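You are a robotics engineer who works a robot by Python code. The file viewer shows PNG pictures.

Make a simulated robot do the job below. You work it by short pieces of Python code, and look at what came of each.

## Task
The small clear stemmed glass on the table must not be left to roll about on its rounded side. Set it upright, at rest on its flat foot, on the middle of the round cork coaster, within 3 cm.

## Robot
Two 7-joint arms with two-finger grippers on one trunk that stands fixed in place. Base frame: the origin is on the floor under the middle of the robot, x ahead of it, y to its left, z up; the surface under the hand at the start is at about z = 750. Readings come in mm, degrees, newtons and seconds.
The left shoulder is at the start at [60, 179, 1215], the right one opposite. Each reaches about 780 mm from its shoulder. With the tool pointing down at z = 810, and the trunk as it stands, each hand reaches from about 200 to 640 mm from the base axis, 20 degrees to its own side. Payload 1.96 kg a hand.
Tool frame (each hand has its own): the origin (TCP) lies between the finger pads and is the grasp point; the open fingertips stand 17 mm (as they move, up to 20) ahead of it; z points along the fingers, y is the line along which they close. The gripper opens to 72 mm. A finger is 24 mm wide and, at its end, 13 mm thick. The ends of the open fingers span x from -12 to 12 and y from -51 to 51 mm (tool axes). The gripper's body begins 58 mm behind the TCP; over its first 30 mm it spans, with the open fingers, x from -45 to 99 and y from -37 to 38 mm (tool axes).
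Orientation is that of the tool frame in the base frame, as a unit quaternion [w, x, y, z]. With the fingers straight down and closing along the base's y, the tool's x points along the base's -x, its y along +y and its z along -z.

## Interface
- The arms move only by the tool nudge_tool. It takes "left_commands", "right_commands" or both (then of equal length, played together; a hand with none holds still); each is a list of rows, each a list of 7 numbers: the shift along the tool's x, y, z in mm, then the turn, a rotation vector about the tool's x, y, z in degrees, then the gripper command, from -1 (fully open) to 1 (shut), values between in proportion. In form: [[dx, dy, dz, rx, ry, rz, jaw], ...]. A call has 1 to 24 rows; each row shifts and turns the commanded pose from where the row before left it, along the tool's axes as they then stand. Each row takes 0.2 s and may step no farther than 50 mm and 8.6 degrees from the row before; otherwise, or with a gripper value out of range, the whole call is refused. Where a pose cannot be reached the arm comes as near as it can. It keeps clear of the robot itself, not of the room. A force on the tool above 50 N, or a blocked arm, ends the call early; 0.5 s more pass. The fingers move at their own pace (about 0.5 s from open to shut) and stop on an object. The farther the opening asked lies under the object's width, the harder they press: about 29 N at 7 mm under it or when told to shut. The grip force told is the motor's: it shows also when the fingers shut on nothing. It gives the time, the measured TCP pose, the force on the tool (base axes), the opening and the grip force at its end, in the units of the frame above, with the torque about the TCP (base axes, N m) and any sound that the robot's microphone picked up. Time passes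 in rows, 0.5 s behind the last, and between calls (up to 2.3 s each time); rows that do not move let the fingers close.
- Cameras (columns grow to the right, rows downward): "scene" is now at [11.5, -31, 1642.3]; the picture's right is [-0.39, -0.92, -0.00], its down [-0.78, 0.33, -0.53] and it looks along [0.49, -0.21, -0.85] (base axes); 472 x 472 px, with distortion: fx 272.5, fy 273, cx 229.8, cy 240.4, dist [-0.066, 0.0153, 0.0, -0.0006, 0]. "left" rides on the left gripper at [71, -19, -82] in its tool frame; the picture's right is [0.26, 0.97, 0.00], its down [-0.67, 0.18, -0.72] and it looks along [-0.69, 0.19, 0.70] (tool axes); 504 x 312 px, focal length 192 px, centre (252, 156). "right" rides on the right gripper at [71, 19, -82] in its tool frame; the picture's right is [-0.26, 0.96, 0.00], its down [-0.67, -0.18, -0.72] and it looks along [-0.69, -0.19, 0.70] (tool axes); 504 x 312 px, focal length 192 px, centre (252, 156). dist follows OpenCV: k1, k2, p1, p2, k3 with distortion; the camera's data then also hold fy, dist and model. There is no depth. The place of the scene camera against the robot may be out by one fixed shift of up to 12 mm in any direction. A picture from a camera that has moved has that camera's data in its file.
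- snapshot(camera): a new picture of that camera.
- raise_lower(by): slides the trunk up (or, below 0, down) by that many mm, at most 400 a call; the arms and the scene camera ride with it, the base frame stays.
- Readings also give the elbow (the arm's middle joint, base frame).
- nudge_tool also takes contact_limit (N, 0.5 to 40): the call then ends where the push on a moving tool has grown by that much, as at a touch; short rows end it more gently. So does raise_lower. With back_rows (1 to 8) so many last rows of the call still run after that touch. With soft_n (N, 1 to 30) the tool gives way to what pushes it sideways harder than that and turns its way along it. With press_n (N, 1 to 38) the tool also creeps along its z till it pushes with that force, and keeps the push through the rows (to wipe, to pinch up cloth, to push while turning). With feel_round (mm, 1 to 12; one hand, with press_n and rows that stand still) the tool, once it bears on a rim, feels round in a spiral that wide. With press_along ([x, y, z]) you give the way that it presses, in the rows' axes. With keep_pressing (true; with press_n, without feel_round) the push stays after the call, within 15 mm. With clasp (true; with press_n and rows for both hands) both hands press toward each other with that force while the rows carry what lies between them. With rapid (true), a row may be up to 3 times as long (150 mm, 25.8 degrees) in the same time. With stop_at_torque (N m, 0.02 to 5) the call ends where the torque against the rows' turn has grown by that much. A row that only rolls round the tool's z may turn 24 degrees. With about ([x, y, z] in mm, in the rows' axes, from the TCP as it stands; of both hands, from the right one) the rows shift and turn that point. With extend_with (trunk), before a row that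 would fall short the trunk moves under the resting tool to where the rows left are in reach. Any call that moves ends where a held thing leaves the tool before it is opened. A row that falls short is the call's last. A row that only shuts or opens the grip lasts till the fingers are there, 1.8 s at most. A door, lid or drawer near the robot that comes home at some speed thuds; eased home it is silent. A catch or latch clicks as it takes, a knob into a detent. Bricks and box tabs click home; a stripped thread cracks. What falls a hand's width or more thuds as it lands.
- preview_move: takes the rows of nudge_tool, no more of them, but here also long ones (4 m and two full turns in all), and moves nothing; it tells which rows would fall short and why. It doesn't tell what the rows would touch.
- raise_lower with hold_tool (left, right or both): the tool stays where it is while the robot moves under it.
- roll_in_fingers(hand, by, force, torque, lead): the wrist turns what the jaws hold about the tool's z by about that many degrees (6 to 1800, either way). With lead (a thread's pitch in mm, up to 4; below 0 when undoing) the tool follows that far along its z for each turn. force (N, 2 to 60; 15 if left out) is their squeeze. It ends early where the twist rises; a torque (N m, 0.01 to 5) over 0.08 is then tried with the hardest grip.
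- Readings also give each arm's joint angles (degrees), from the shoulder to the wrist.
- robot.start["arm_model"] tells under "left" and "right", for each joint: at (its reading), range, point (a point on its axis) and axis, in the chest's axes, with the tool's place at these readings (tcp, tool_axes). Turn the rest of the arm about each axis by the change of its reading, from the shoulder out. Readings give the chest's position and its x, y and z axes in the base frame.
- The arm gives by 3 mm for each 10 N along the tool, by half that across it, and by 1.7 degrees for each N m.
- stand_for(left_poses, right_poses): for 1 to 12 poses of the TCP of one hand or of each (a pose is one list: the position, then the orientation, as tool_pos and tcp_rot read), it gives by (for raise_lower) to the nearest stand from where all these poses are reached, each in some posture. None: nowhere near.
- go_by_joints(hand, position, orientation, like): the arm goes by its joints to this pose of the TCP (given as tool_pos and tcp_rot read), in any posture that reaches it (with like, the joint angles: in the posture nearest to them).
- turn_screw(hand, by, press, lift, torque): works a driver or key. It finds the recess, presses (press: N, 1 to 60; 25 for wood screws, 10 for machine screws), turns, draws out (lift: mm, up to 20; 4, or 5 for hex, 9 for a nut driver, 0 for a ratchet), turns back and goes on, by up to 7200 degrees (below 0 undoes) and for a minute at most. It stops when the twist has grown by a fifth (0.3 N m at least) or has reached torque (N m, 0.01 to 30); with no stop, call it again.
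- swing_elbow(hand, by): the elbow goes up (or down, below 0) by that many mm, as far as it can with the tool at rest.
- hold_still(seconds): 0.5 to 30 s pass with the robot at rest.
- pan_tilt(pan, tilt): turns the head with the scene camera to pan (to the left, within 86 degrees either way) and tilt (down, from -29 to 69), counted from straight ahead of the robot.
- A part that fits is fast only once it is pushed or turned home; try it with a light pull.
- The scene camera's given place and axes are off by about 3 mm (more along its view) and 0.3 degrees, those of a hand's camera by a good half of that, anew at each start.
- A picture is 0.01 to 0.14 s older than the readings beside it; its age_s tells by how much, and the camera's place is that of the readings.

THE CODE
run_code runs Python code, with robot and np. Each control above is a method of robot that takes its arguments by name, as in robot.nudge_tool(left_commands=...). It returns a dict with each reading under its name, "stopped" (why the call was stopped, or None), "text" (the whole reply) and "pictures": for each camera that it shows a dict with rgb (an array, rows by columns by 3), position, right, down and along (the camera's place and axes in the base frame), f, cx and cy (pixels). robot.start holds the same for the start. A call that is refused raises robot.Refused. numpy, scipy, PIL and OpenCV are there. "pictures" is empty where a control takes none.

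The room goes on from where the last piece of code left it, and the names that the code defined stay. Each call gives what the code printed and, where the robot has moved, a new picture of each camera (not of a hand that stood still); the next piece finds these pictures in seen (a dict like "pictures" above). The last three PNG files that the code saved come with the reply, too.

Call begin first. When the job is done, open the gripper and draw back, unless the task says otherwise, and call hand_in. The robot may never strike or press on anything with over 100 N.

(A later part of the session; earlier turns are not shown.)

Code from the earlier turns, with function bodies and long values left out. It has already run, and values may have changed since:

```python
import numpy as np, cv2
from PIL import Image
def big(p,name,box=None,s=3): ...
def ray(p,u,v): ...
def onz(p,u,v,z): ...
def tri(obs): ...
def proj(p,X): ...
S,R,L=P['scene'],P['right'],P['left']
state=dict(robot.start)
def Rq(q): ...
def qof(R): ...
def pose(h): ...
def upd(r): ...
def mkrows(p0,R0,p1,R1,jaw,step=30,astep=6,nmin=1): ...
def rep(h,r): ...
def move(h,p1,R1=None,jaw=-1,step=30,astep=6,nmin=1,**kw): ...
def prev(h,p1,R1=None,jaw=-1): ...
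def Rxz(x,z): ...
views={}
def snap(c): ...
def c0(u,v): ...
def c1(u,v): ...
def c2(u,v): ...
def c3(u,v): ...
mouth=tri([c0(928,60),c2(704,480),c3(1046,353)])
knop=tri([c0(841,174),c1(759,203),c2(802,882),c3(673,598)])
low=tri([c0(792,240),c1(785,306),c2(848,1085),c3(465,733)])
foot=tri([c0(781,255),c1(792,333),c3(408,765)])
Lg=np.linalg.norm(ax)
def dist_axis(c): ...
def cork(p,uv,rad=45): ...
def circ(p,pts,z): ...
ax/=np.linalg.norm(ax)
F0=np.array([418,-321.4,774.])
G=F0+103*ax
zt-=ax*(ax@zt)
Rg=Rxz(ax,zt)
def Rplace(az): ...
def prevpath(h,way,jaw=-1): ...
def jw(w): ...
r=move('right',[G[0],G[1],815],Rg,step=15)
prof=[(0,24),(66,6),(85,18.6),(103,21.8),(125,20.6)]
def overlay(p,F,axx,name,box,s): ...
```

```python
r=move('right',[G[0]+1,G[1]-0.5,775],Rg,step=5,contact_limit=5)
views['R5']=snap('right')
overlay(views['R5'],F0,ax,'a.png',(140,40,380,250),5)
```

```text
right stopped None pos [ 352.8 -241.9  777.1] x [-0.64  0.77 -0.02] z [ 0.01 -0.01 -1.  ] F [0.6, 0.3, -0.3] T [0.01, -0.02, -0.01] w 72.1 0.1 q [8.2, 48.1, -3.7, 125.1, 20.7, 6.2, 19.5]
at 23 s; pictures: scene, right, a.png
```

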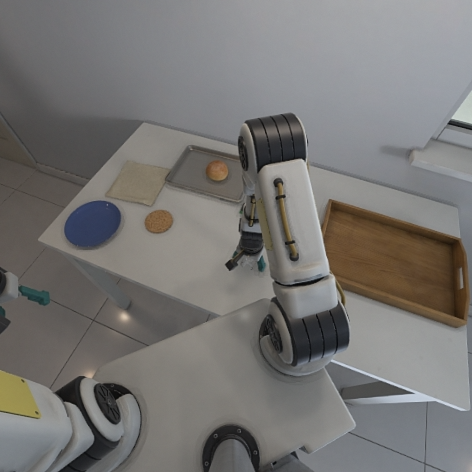

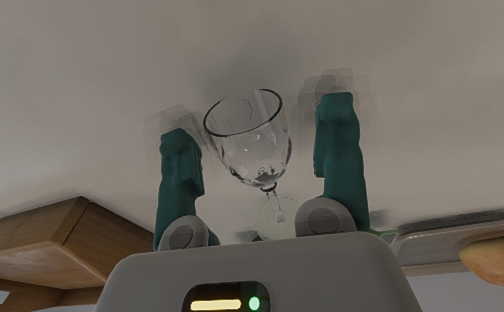

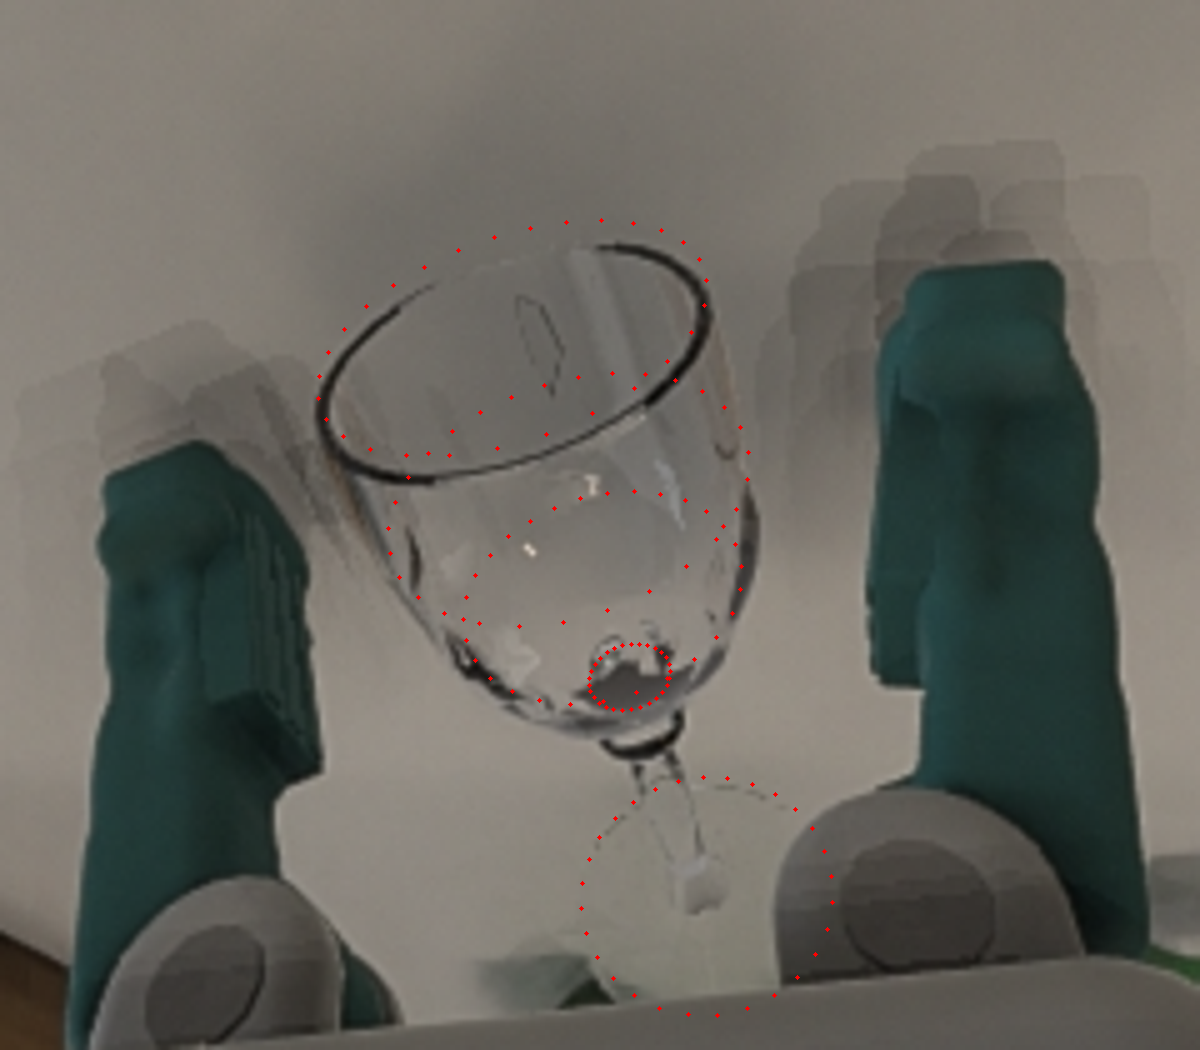

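```python
r=move('right',[G[0]+1,G[1]-1,774.5],Rg,step=2,contact_limit=4)
r=upd(robot.nudge_tool(right_commands=[[0,0,0,0,0,0,jw(50)]]));rep('right',r)
r=upd(robot.nudge_tool(right_commands=[[0,0,0,0,0,0,jw(39)]]));rep('right',r)
views['R6']=snap('right')
overlay(views['R6'],F0,ax,'a.png',(140,40,380,250),5)
```

```text
right stopped None pos [ 353.7 -243.   771.9] x [-0.64  0.77 -0.02] z [ 0.01 -0.01 -1.  ] F [-0.1, -0.3, 0.5] T [-0.01, 0.02, 0.02] w 72.1 0.1 q [8.4, 48.9, -3.5, 124.5, 20.7, 6.0, 19.4]
right stopped None pos [ 353.8 -242.7  774.3] x [-0.63  0.78 -0.02] z [ 0.02 -0.01 -1.  ] F [-0.4, 0.0, 0.4] T [0.0, -0.03, -0.03] w 49.8 0.1 q [8.2, 48.9, -3.5, 124.7, 20.9, 5.8, 19.6]
right stopped None pos [ 353.9 -243.8  772.5] x [-0.63  0.78 -0.02] z [ 0.02 -0.01 -1.  ] F [0.1, 0.4, 0.2] T [-0.01, 0.01, -0.01] w 40.0 2.2 q [8.2, 48.9, -3.6, 124.5, 20.8, 6.0, 19.6]
at 26 s; pictures: scene, right, a.png
```

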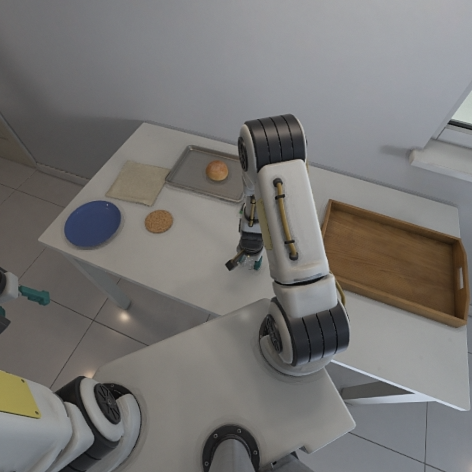

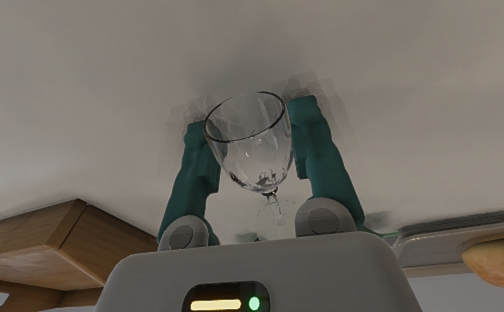

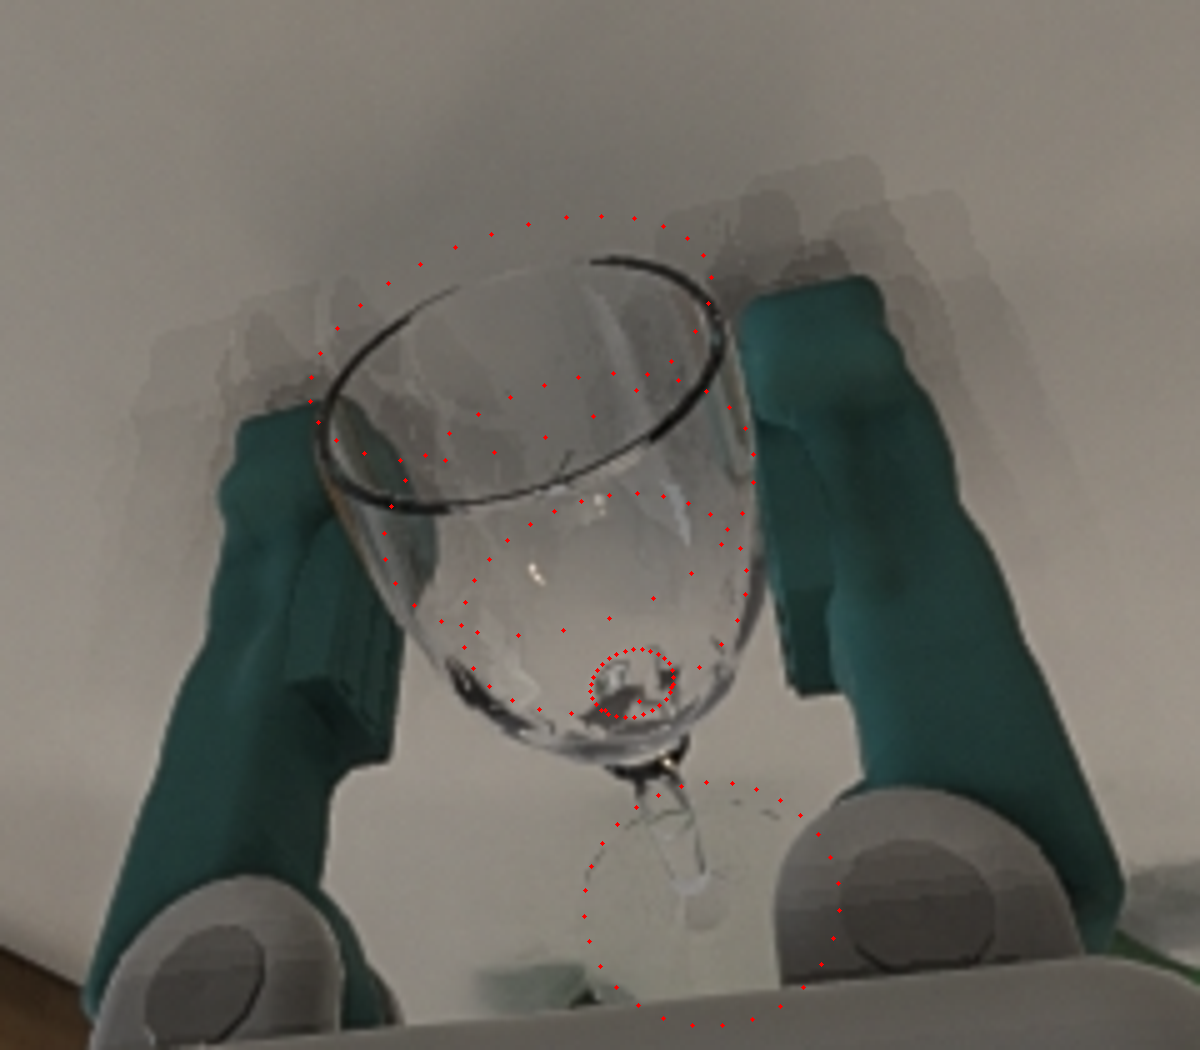

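```python
J=jw(35)
r=upd(robot.nudge_tool(right_commands=[[0,0,0,0,0,0,J]]));rep('right',r)
views['R7']=snap('right')
if r['right_gripper_force']>8:
    r=upd(robot.nudge_tool(right_commands=[[0,0,-3,0,0,0,J],[0,0,-6,0,0,0,J],[0,0,-8,0,0,0,J],[0,0,-8,0,0,0,J]]));rep('right',r)
views['R8']=snap('right')
big(views['R7'],'a.png',(140,40,380,250),5);big(views['R8'],'b.png',(140,40,380,250),5)
```

```text
right stopped None pos [ 354.6 -241.   773.1] x [-0.63  0.78 -0.02] z [ 0.02 -0.02 -1.  ] F [0.2, -1.0, 0.1] T [0.0, 0.04, 0.0] w 40.0 15.2 q [8.0, 48.8, -3.7, 124.6, 20.9, 5.8, 19.7]
right stopped None pos [ 353.8 -242.6  795.8] x [-0.63  0.78 -0.02] z [ 0.02 -0.01 -1.  ] F [0.7, -0.7, 0.0] T [-0.03, 0.04, -0.01] w 40.8 0.0 q [6.1, 43.8, -5.5, 127.0, 20.7, 8.7, 20.4]
at 28 s; pictures: scene, right, a.png, b.png
```

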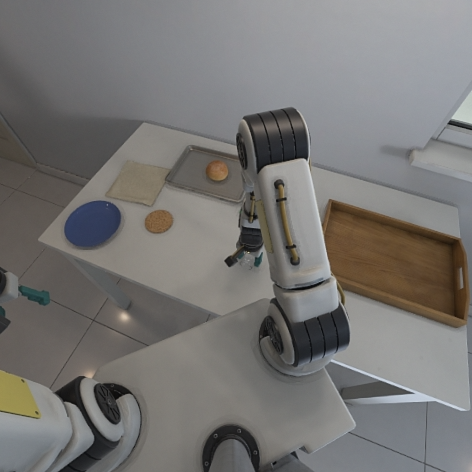

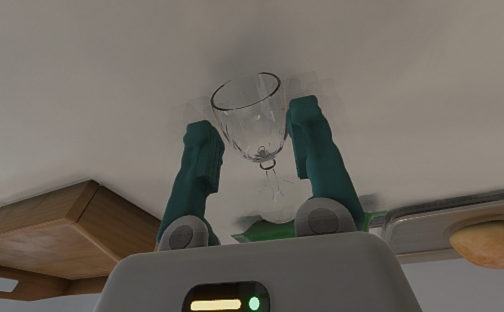

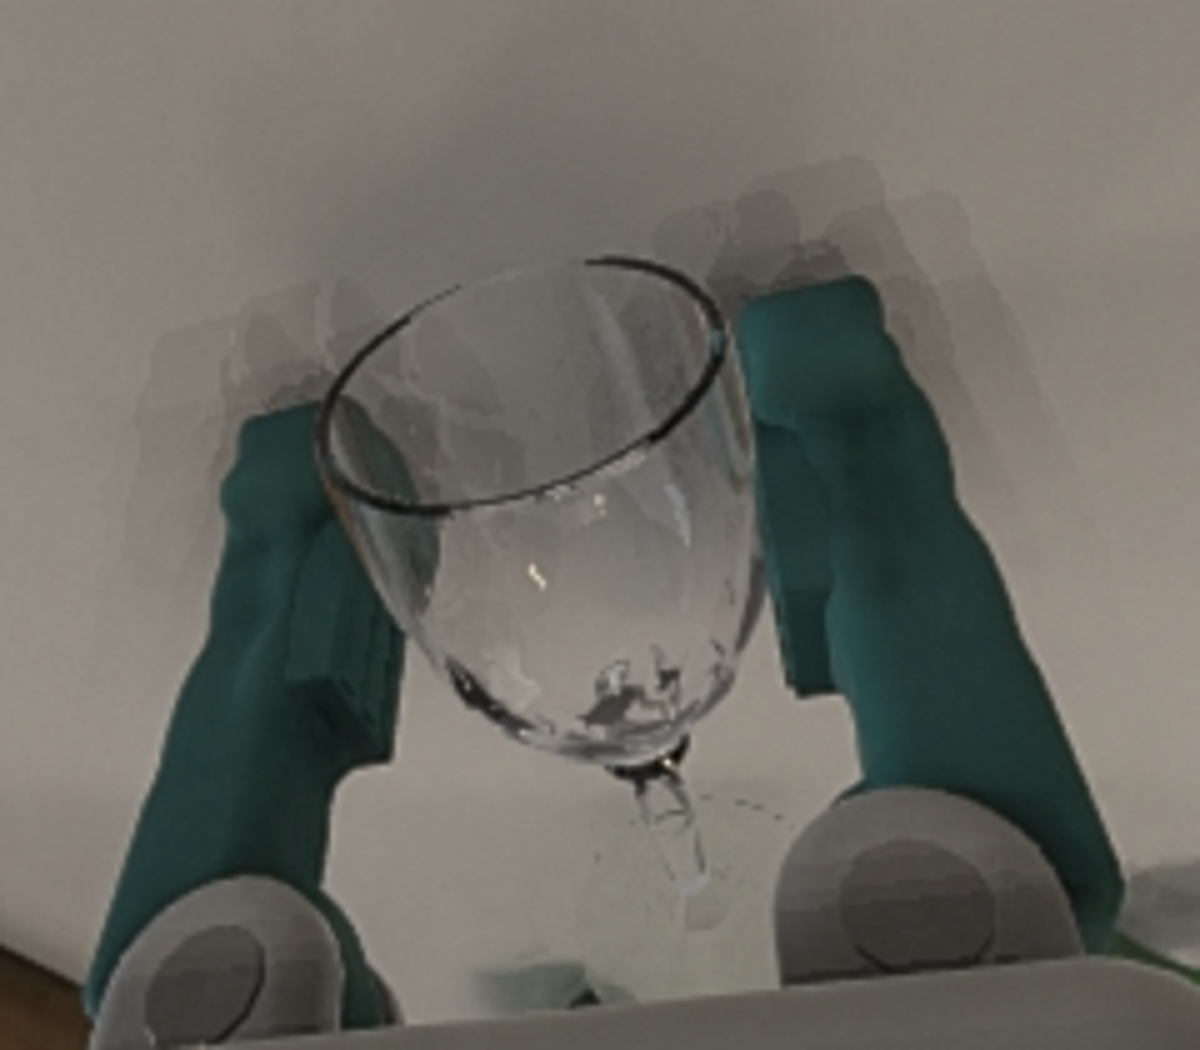

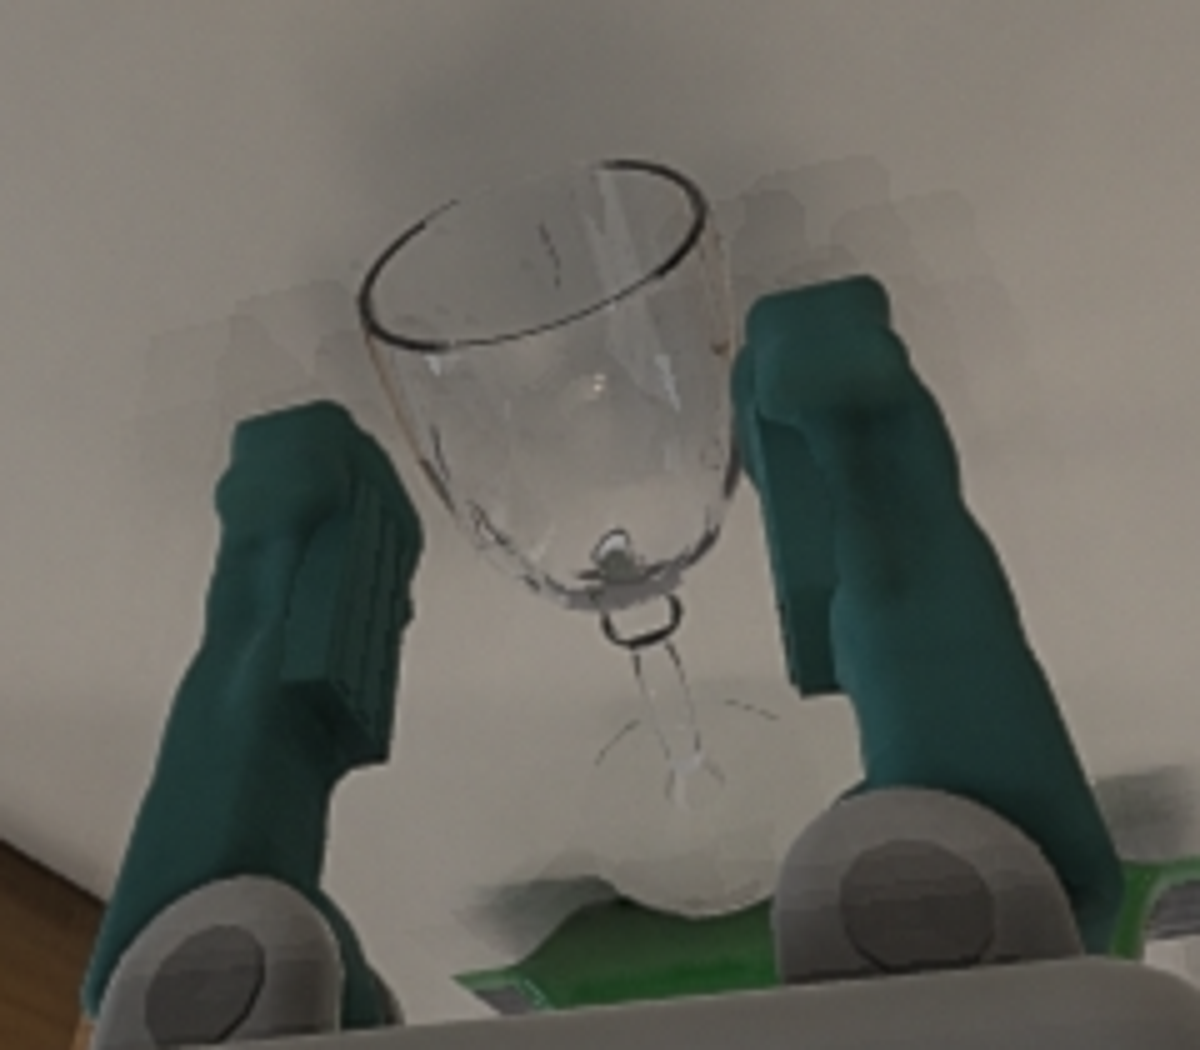

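```python
print(J);print(r['text'])
r=upd(robot.hold_still(seconds=1));print(r['text'])
```

```text
0.02777777777777779
t: 28.1
left_tool_pos: [331.4, 299.3, 1017.2]
left_tcp_rot: [-0.001, 0.0, 1.0, 0.0]
left_contact_force: [0.3, 0.0, -0.9]
left_torque: [-0.03, -0.01, -0.01]
left_gripper_width: 71.9
left_gripper_force: 0.0
left_joint angles: [13.7, 0.7, -10.2, 130.5, 0.1, 48.9, -23.9]
left_elbow: [94.3, 191.6, 1388.3]
right_tool_pos: [353.8, -242.6, 795.8]
right_tcp_rot: [0.011, 0.429, 0.903, -0.003]
right_contact_force: [0.7, -0.7, 0.0]
right_torque: [-0.03, 0.04, -0.01]
right_gripper_width: 40.8
right_gripper_force: 0.0
right_joint angles: [6.1, 43.8, -5.5, 127.0, 20.7, 8.7, 20.4]
right_elbow: [270.3, -205.1, 1288.4]
right joints allow a turn about the tool's z of: [200.0, -270.0]
trunk travel left (down, up): [-660.0, 330.0]
chest position: [1.2, 0.2, 1117.8]
chest axes: [[1.0, 0.0, -0.0013], [0.0, 1.0, -0.0001], [0.0013, 0.0001, 1.0]]
head pan, tilt: [-23.2, 57.9]
t: 29.6
left_tool_pos: [331.4, 299.3, 1017.3]
left_tcp_rot: [-0.001, 0.0, 1.0, 0.0]
left_contact_force: [0.7, 0.1, 0.7]
left_mean force: [-0.13, -0.23, 0.02]
left_torque: [-0.01, -0.01, 0.01]
left_gripper_width: 71.9
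left_gripper_force: 0.0
left_joint angles: [13.7, 0.6, -10.2, 130.5, 0.1, 48.9, -24.0]
left_elbow: [94.3, 191.6, 1388.3]
right_tool_pos: [354.1, -241.3, 797.2]
right_tcp_rot: [0.01, 0.428, 0.904, -0.004]
right_contact_force: [0.2, 1.6, 1.0]
right_mean force: [-0.12, -0.05, 1.05]
right_torque: [-0.01, 0.0, 0.01]
right_gripper_width: 35.3
right_gripper_force: 0.2
right_joint angles: [6.1, 43.7, -5.5, 127.2, 20.7, 8.7, 20.4]
right_elbow: [270.3, -205.1, 1288.4]
trunk travel left (down, up): [-660.0, 330.0]
chest position: [1.2, 0.3, 1117.8]
chest axes: [[1.0, 0.0, -0.0013], [0.0, 1.0, -0.0001], [0.0013, 0.0001, 1.0]]
head pan, tilt: [-23.2, 57.9]
at 30 s; pictures: scene, right
```

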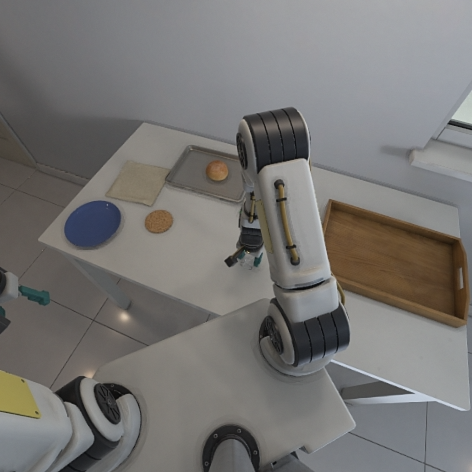

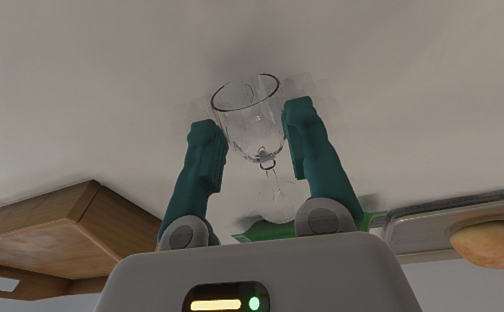

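```python
r=upd(robot.nudge_tool(right_commands=[[0,0,0,0,0,0,-1]]));rep('right',r)
r=move('right',[G[0],G[1],835],Rg,step=15)
def st(tag,r): print(tag,r['t'],r['right_gripper_width'],r['right_gripper_force'])
def jcmd(j,dz=0,n=1):
    r=upd(robot.nudge_tool(right_commands=[[0,0,dz,0,0,0,j]]*n));st((round(36*(1-j),1),dz,n),r);return r
jcmd(jw(50));jcmd(jw(39));jcmd(jw(35));jcmd(jw(35),-1,4);jcmd(jw(35),1,4);jcmd(jw(35),-1,1)
jcmd(-1);jcmd(0.0);jcmd(0.0,1,1);jcmd(0.0,-1,4);jcmd(0.0,1,4)
jcmd(-1)
views['R9']=snap('right')
overlay(views['R9'],F0,ax,'a.png',(140,20,380,230),5)
```

```text
right stopped None pos [ 354.4 -241.7  796.9] x [-0.63  0.78 -0.02] z [ 0.01 -0.01 -1.  ] F [-0.5, -0.2, 0.2] T [-0.02, 0.01, 0.01] w 72.0 0.0 q [6.0, 43.8, -5.6, 127.0, 20.7, 8.8, 20.4]
right stopped None pos [ 353.7 -242.9  835. ] x [-0.63  0.77 -0.02] z [ 0.01 -0.02 -1.  ] F [0.4, 0.0, -0.5] T [-0.01, 0.02, -0.02] w 72.0 0.2 q [2.6, 35.7, -9.3, 130.2, 19.5, 14.2, 21.8]
(50.0, 0, 1) 31.9 49.6 0.1
(39.0, 0, 1) 32.5 38.7 0.1
(35.0, 0, 1) 33.5 34.9 0.1
(35.0, -1, 4) 34.6 34.9 0.1
(35.0, 1, 4) 35.8 34.9 0.1
(35.0, -1, 1) 36.1 34.9 0.1
(72, 0, 1) 37.1 72.3 0.0
(36.0, 0, 1) 37.9 36.0 0.1
(36.0, 1, 1) 38.2 36.0 0.0
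(36.0, -1, 4) 39.4 36.0 0.1
(36.0, 1, 4) 40.6 36.0 0.0
(72, 0, 1) 41.3 71.8 0.0
at 41 s; pictures: scene, right, a.png
```

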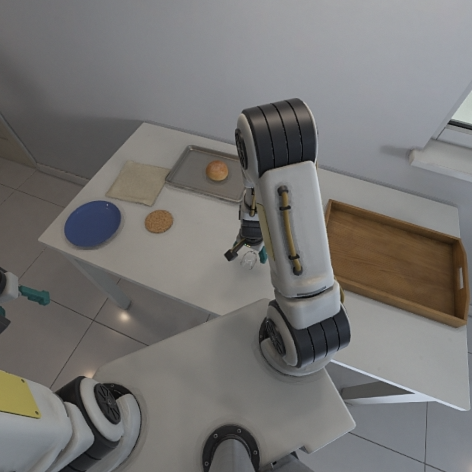

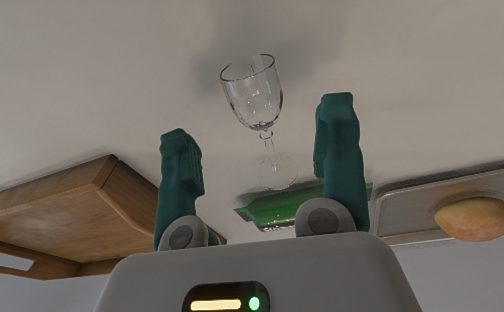

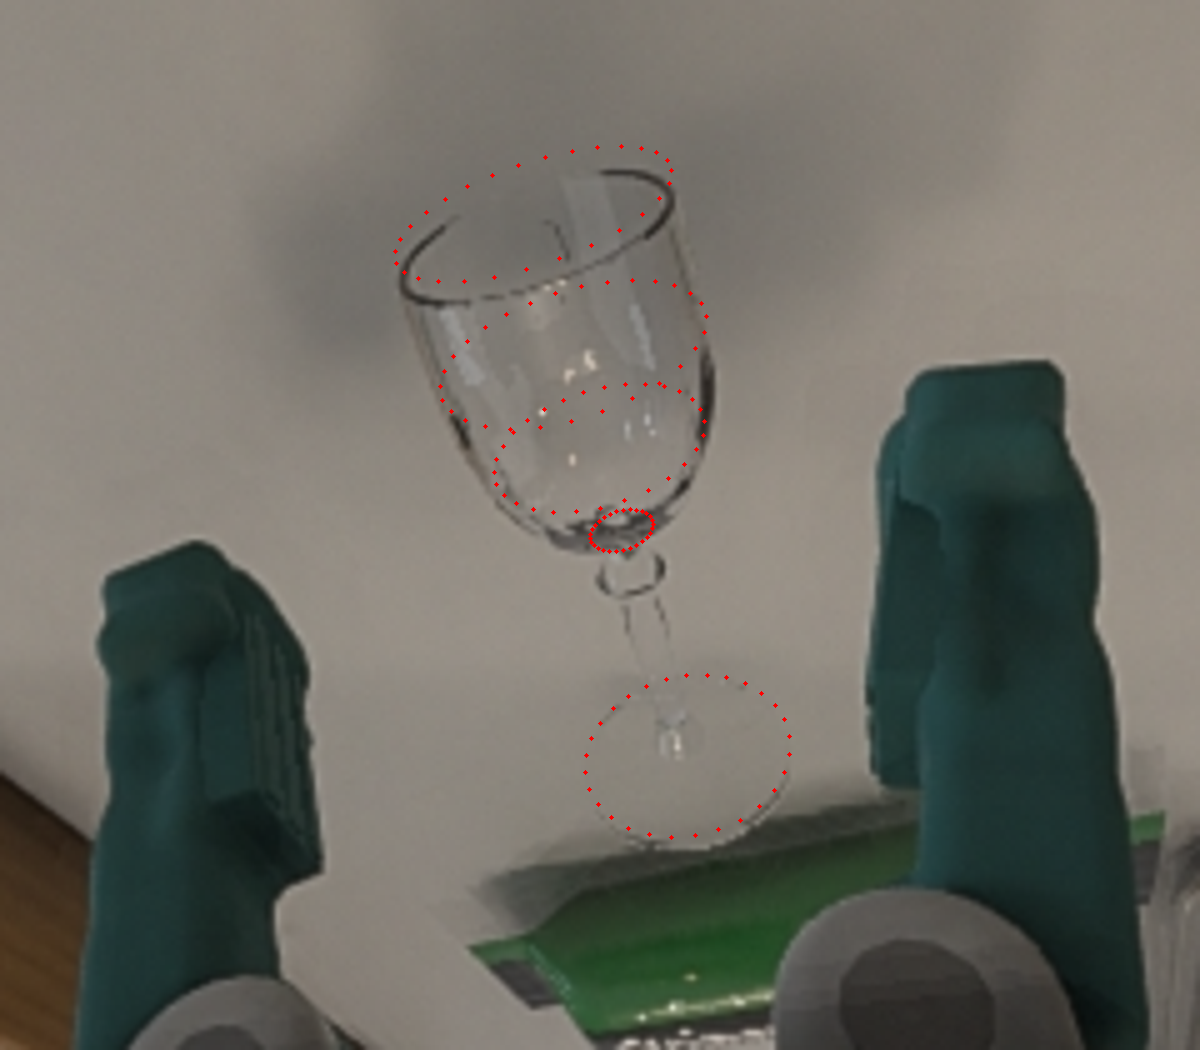

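```python
G2=G-2.0*ax
r=move('right',[G2[0],G2[1],800],Rg,step=12)
r=move('right',[G2[0],G2[1],774.5],Rg,step=4,contact_limit=5)
jcmd(jw(50))
J=jw(35)
jcmd(J)
jcmd(J,0,8)
r=upd(robot.hold_still(seconds=1.5));st('hold',r);print(r['right_mean force'])
jcmd(J,-0.1,4)
jcmd(J,0.1,4)
r=upd(robot.hold_still(seconds=1));st('hold',r);rep('right',r)
views['R10']=snap('right');big(views['R10'],'a.png',(140,40,380,250),5)
```

```text
right stopped None pos [ 352.4 -242.2  799.6] x [-0.63  0.78 -0.03] z [ 0.01 -0.02 -1.  ] F [-0.3, 0.2, -1.6] T [0.0, -0.01, 0.0] w 71.8 0.0 q [5.5, 43.0, -6.1, 127.6, 20.6, 9.0, 20.6]
right stopped None pos [ 355.9 -244.   775.5] x [-0.64  0.77 -0.02] z [ 0.02 -0.01 -1.  ] F [0.3, 0.2, -0.9] T [0.03, -0.01, 0.05] w 71.8 0.0 q [8.4, 48.5, -3.7, 124.3, 20.4, 6.5, 19.2]
(50.0, 0, 1) 44.8 50.0 0.0
(35.0, 0, 1) 46.2 40.3 17.2
(35.0, 0, 8) 47.9 40.3 16.9
hold 49.4 40.3 16.9
[0.16, 0.1, 0.02]
(35.0, -0.1, 4) 50.4 40.3 17.5
(35.0, 0.1, 4) 51.3 40.3 17.1
hold 52.3 40.3 16.7
right stopped None pos [ 355.6 -244.6  776.1] x [-0.64  0.77 -0.02] z [ 0.01 -0.01 -1.  ] F [0.0, 0.1, 0.3] T [0.0, 0.04, -0.04] w 40.3 16.7 q [8.2, 48.5, -3.8, 124.4, 20.4, 6.7, 19.3]
at 52 s; pictures: scene, right, a.png
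```

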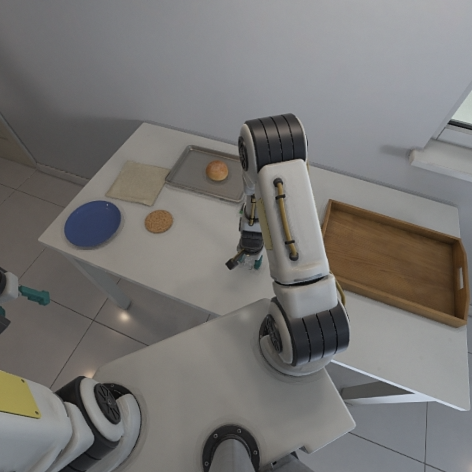

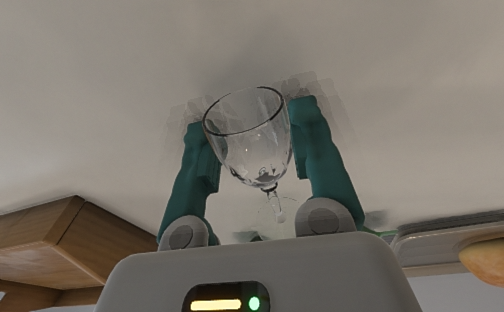

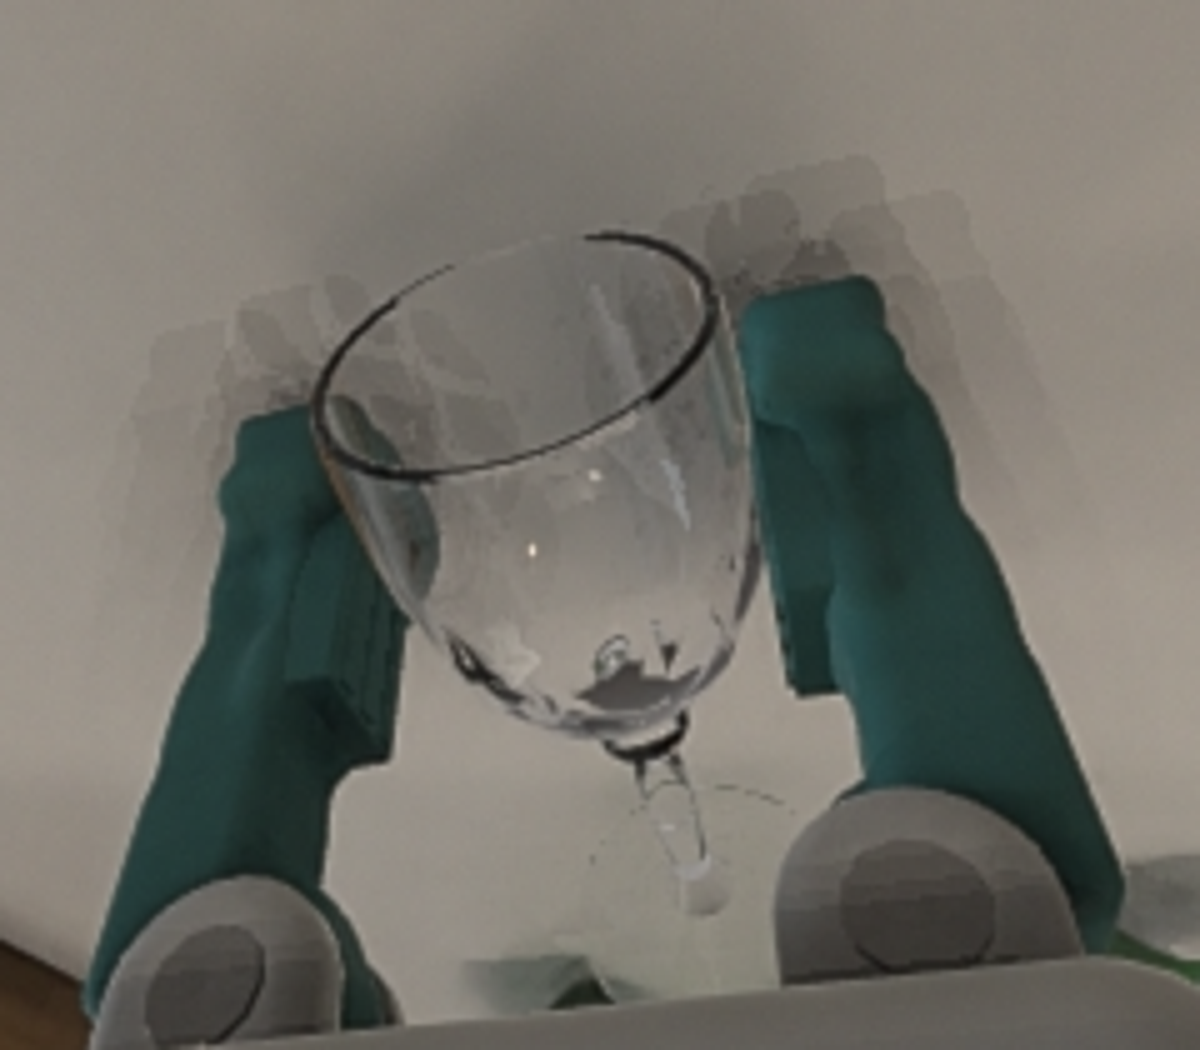

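```python
jcmd(J,-2.5,4)
r=upd(robot.hold_still(seconds=1.5));st('hold',r);print(r['right_mean force'])
views['R11']=snap('right')
if r['right_gripper_force']>12:
    jcmd(J,-4,4)
    r=upd(robot.hold_still(seconds=1.5));st('hold',r);print(r['right_mean force']);rep('right',r)
views['R12']=snap('right');big(views['R12'],'a.png',(140,40,380,250),5)
```

```text
(35.0, -2.5, 4) 53.6 40.3 16.8
hold 55.1 40.3 17.2
[-0.05, -0.01, -0.57]
(35.0, -4, 4) 56.4 40.3 17.1
hold 57.9 40.3 16.6
[0.01, -0.08, -0.72]
right stopped None pos [ 355.7 -243.9  802.5] x [-0.64  0.77 -0.02] z [ 0.01 -0.01 -1.  ] F [0.3, -0.5, -0.9] T [-0.03, -0.04, 0.0] w 40.3 16.6 q [6.1, 42.9, -5.8, 126.9, 20.2, 10.0, 20.1]
at 58 s; pictures: scene, right, a.png
```

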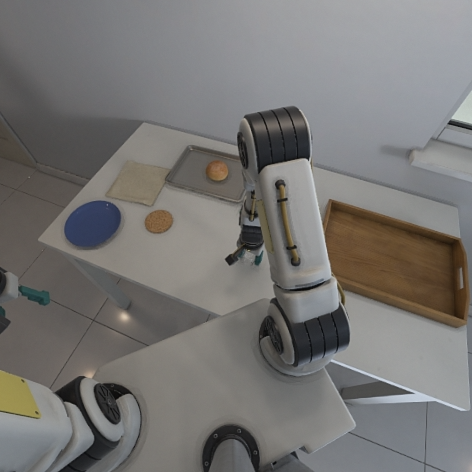

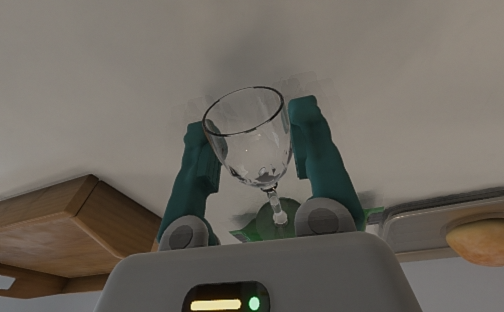

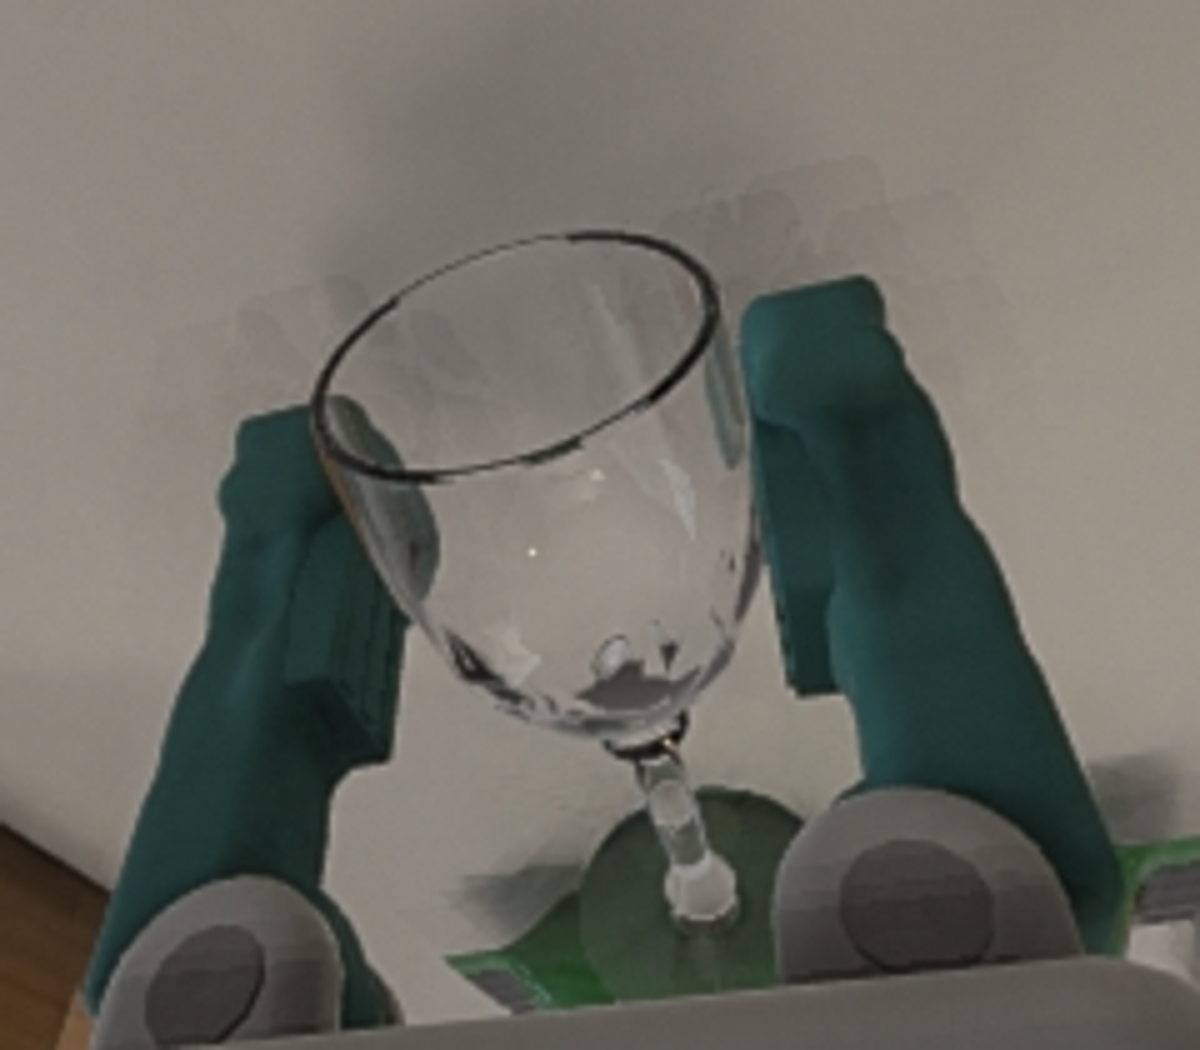

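```python
prevpath('right',[([390,-220,910],Rg),([540,-100,910],Rplace(15))],J)
r=move('right',[390,-220,910],Rg,jaw=J,step=12)
if not r['stopped'] and r['right_gripper_force']>12:
    r=move('right',[540,-100,910],Rplace(15),jaw=J,step=15,astep=4.8)
views['R13']=snap('right');views['S2']=snap('scene');big(views['R13'],'a.png',(140,40,380,250),5);big(views['S2'],'b.png',(100,130,300,300),6)
```

```text
11 every row is in reach
right stopped None pos [ 387.7 -218.7  908.3] x [-0.64  0.77 -0.03] z [ 0.01 -0.02 -1.  ] F [-0.6, 0.0, 0.9] T [0.04, 0.02, -0.02] w 40.3 16.9 q [-10.7, 24.9, -18.2, 126.2, 13.1, 29.8, 33.1]
right stopped None pos [ 541.7 -101.3  909.1] x [-0. -0.  1.] z [0.97 0.26 0.  ] F [-0.8, 1.1, -0.9] T [0.0, 0.0, 0.01] w 40.3 17.2 q [60.0, 99.0, 56.2, 117.6, 135.6, 55.1, -59.7]
at 67 s; pictures: scene, right, a.png, b.png
```

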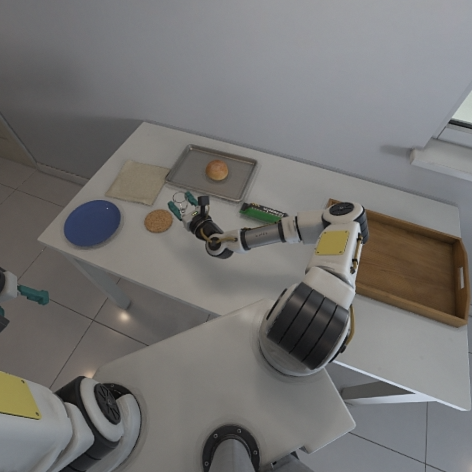

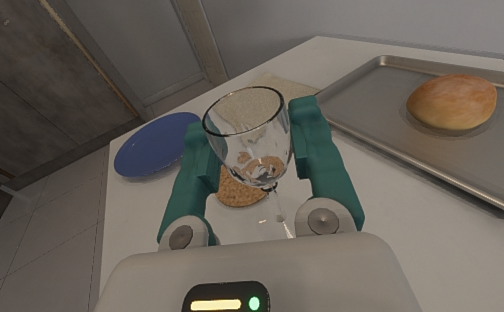

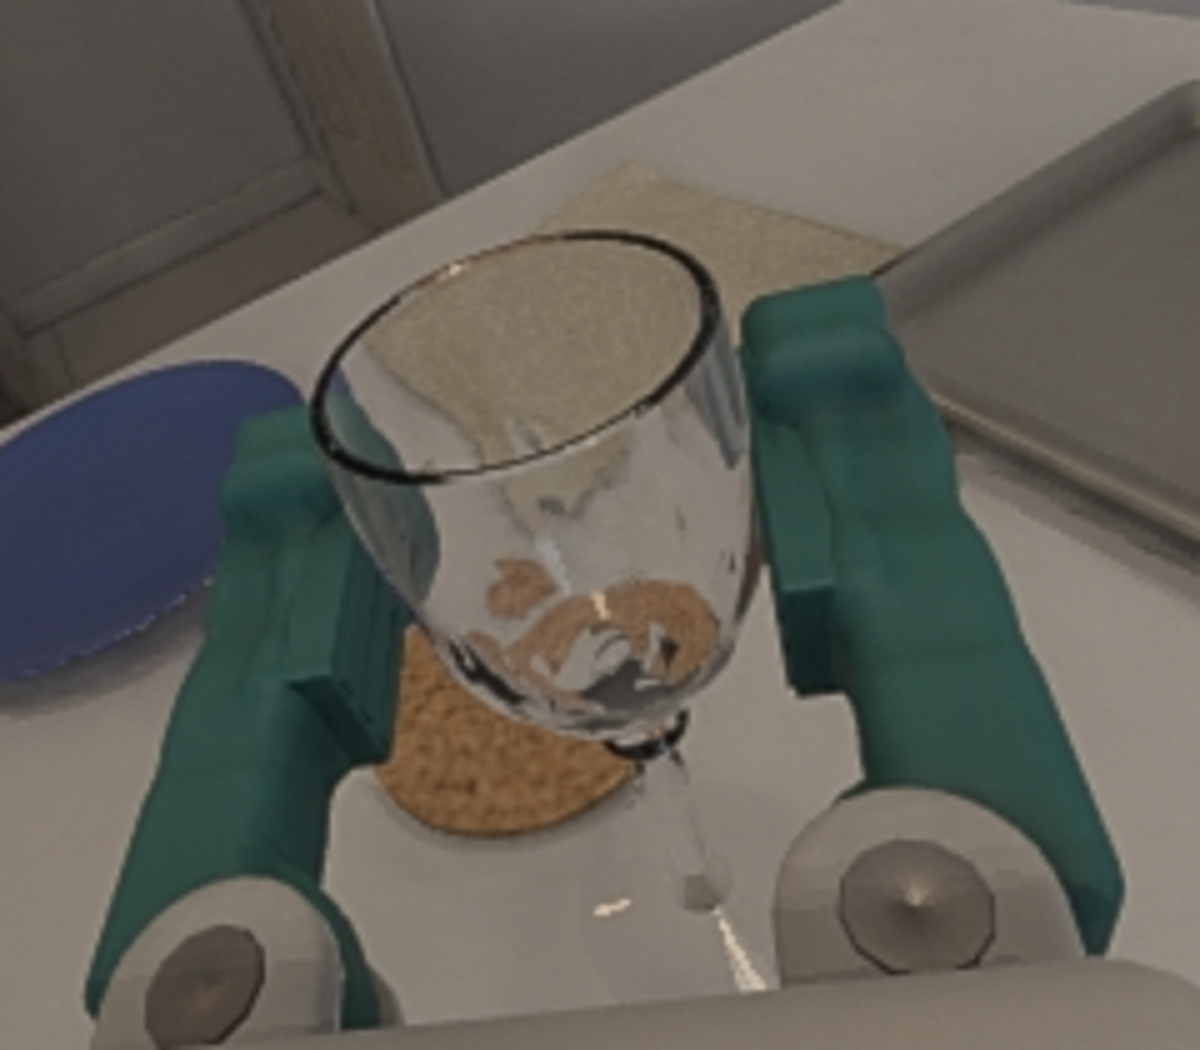

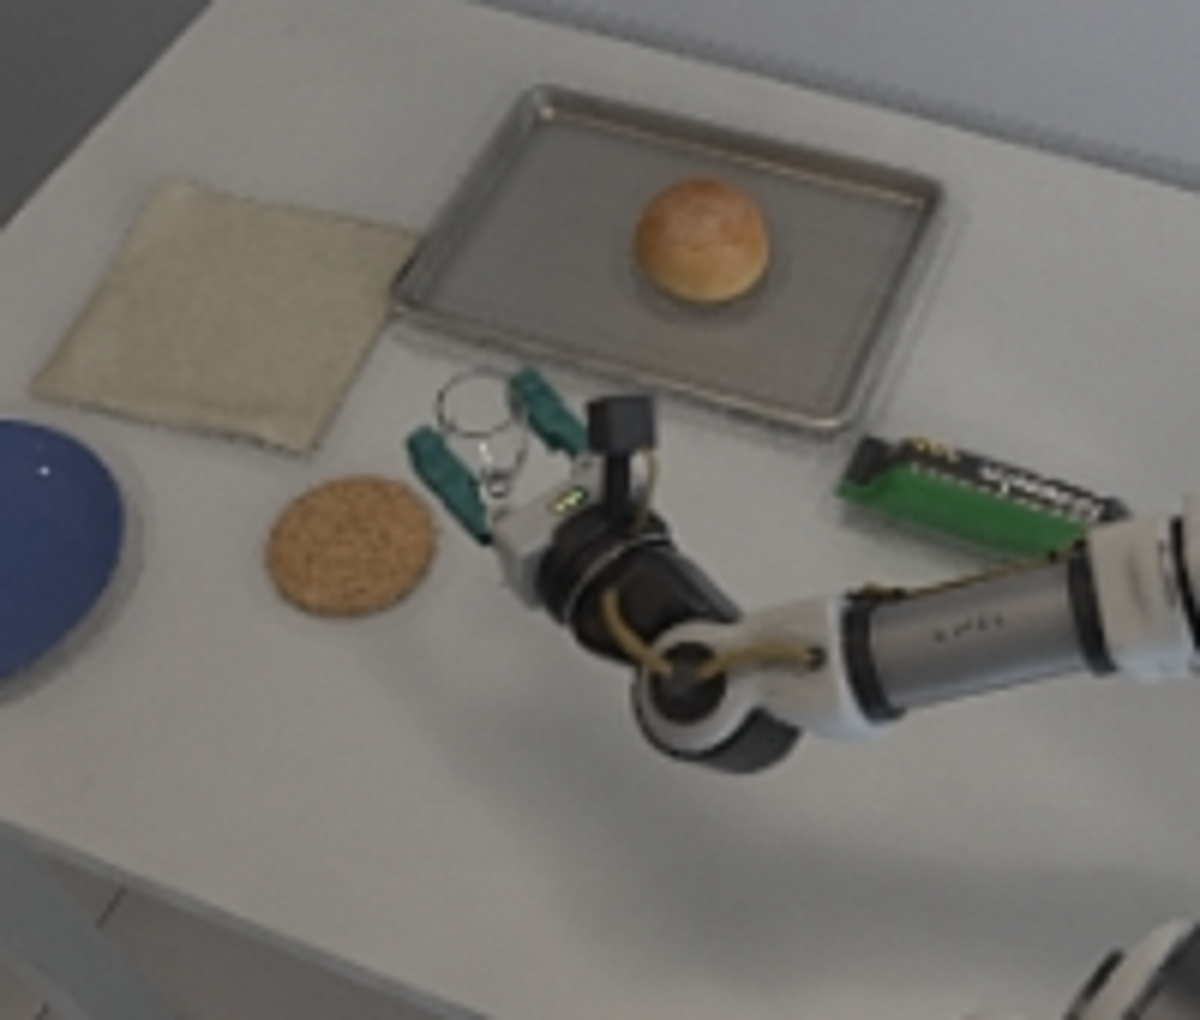

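```python
print(state['right_elbow'])
p=views['R13']
pts=[(140+u/5-.5,40+v/5-.5) for u,v in [(378,775),(420,818),(490,836),(560,824),(610,797),(635,770)]]
for z in (752,757): print([np.linalg.norm(onz(p,u,v,z)[:2]-[628,-21]).round(1) for u,v in pts])
print(circ(views['S2'],cork(views['S2'],(158,221)),757))
C=np.array([628.5,-21,0]);Rp=Rplace(25);zd=Rp.as_matrix()[:,2]
T=C-4*zd
prevpath('right',[([T[0],T[1],885],Rp),([T[0],T[1],855],Rp),([T[0]-80*zd[0],T[1]-80*zd[1],860],Rp)],J)
r=move('right',[T[0],T[1],885],Rp,jaw=J,step=12,astep=3)
print(state['right_elbow'])
views['R14']=snap('right');views['S3']=snap('scene');big(views['R14'],'a.png',(140,40,380,250),5);big(views['S3'],'b.png',(100,130,300,300),6)
```

```text
[219.0, -388.8, 1053.2]
[np.float64(50.5), np.float64(49.7), np.float64(49.7), np.float64(50.1), np.float64(50.1), np.float64(48.9)]
[np.float64(50.0), np.float64(51.1), np.float64(52.5), np.float64(53.3), np.float64(53.3), np.float64(51.9)]
(array([640.62, -20.09]), np.float64(48.41313490965651))
3 every row is in reach
right stopped None pos [624.7 -23.1 886.8] x [-0.   -0.01  1.  ] z [0.91 0.41 0.  ] F [0.0, -0.3, -0.9] T [-0.01, -0.02, 0.02] w 40.3 17.2 q [42.8, 110.5, 68.1, 90.9, 128.3, 37.0, -54.7]
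[267.3, -324.7, 1006.3]
at 70 s; pictures: scene, right, a.png, b.png
```

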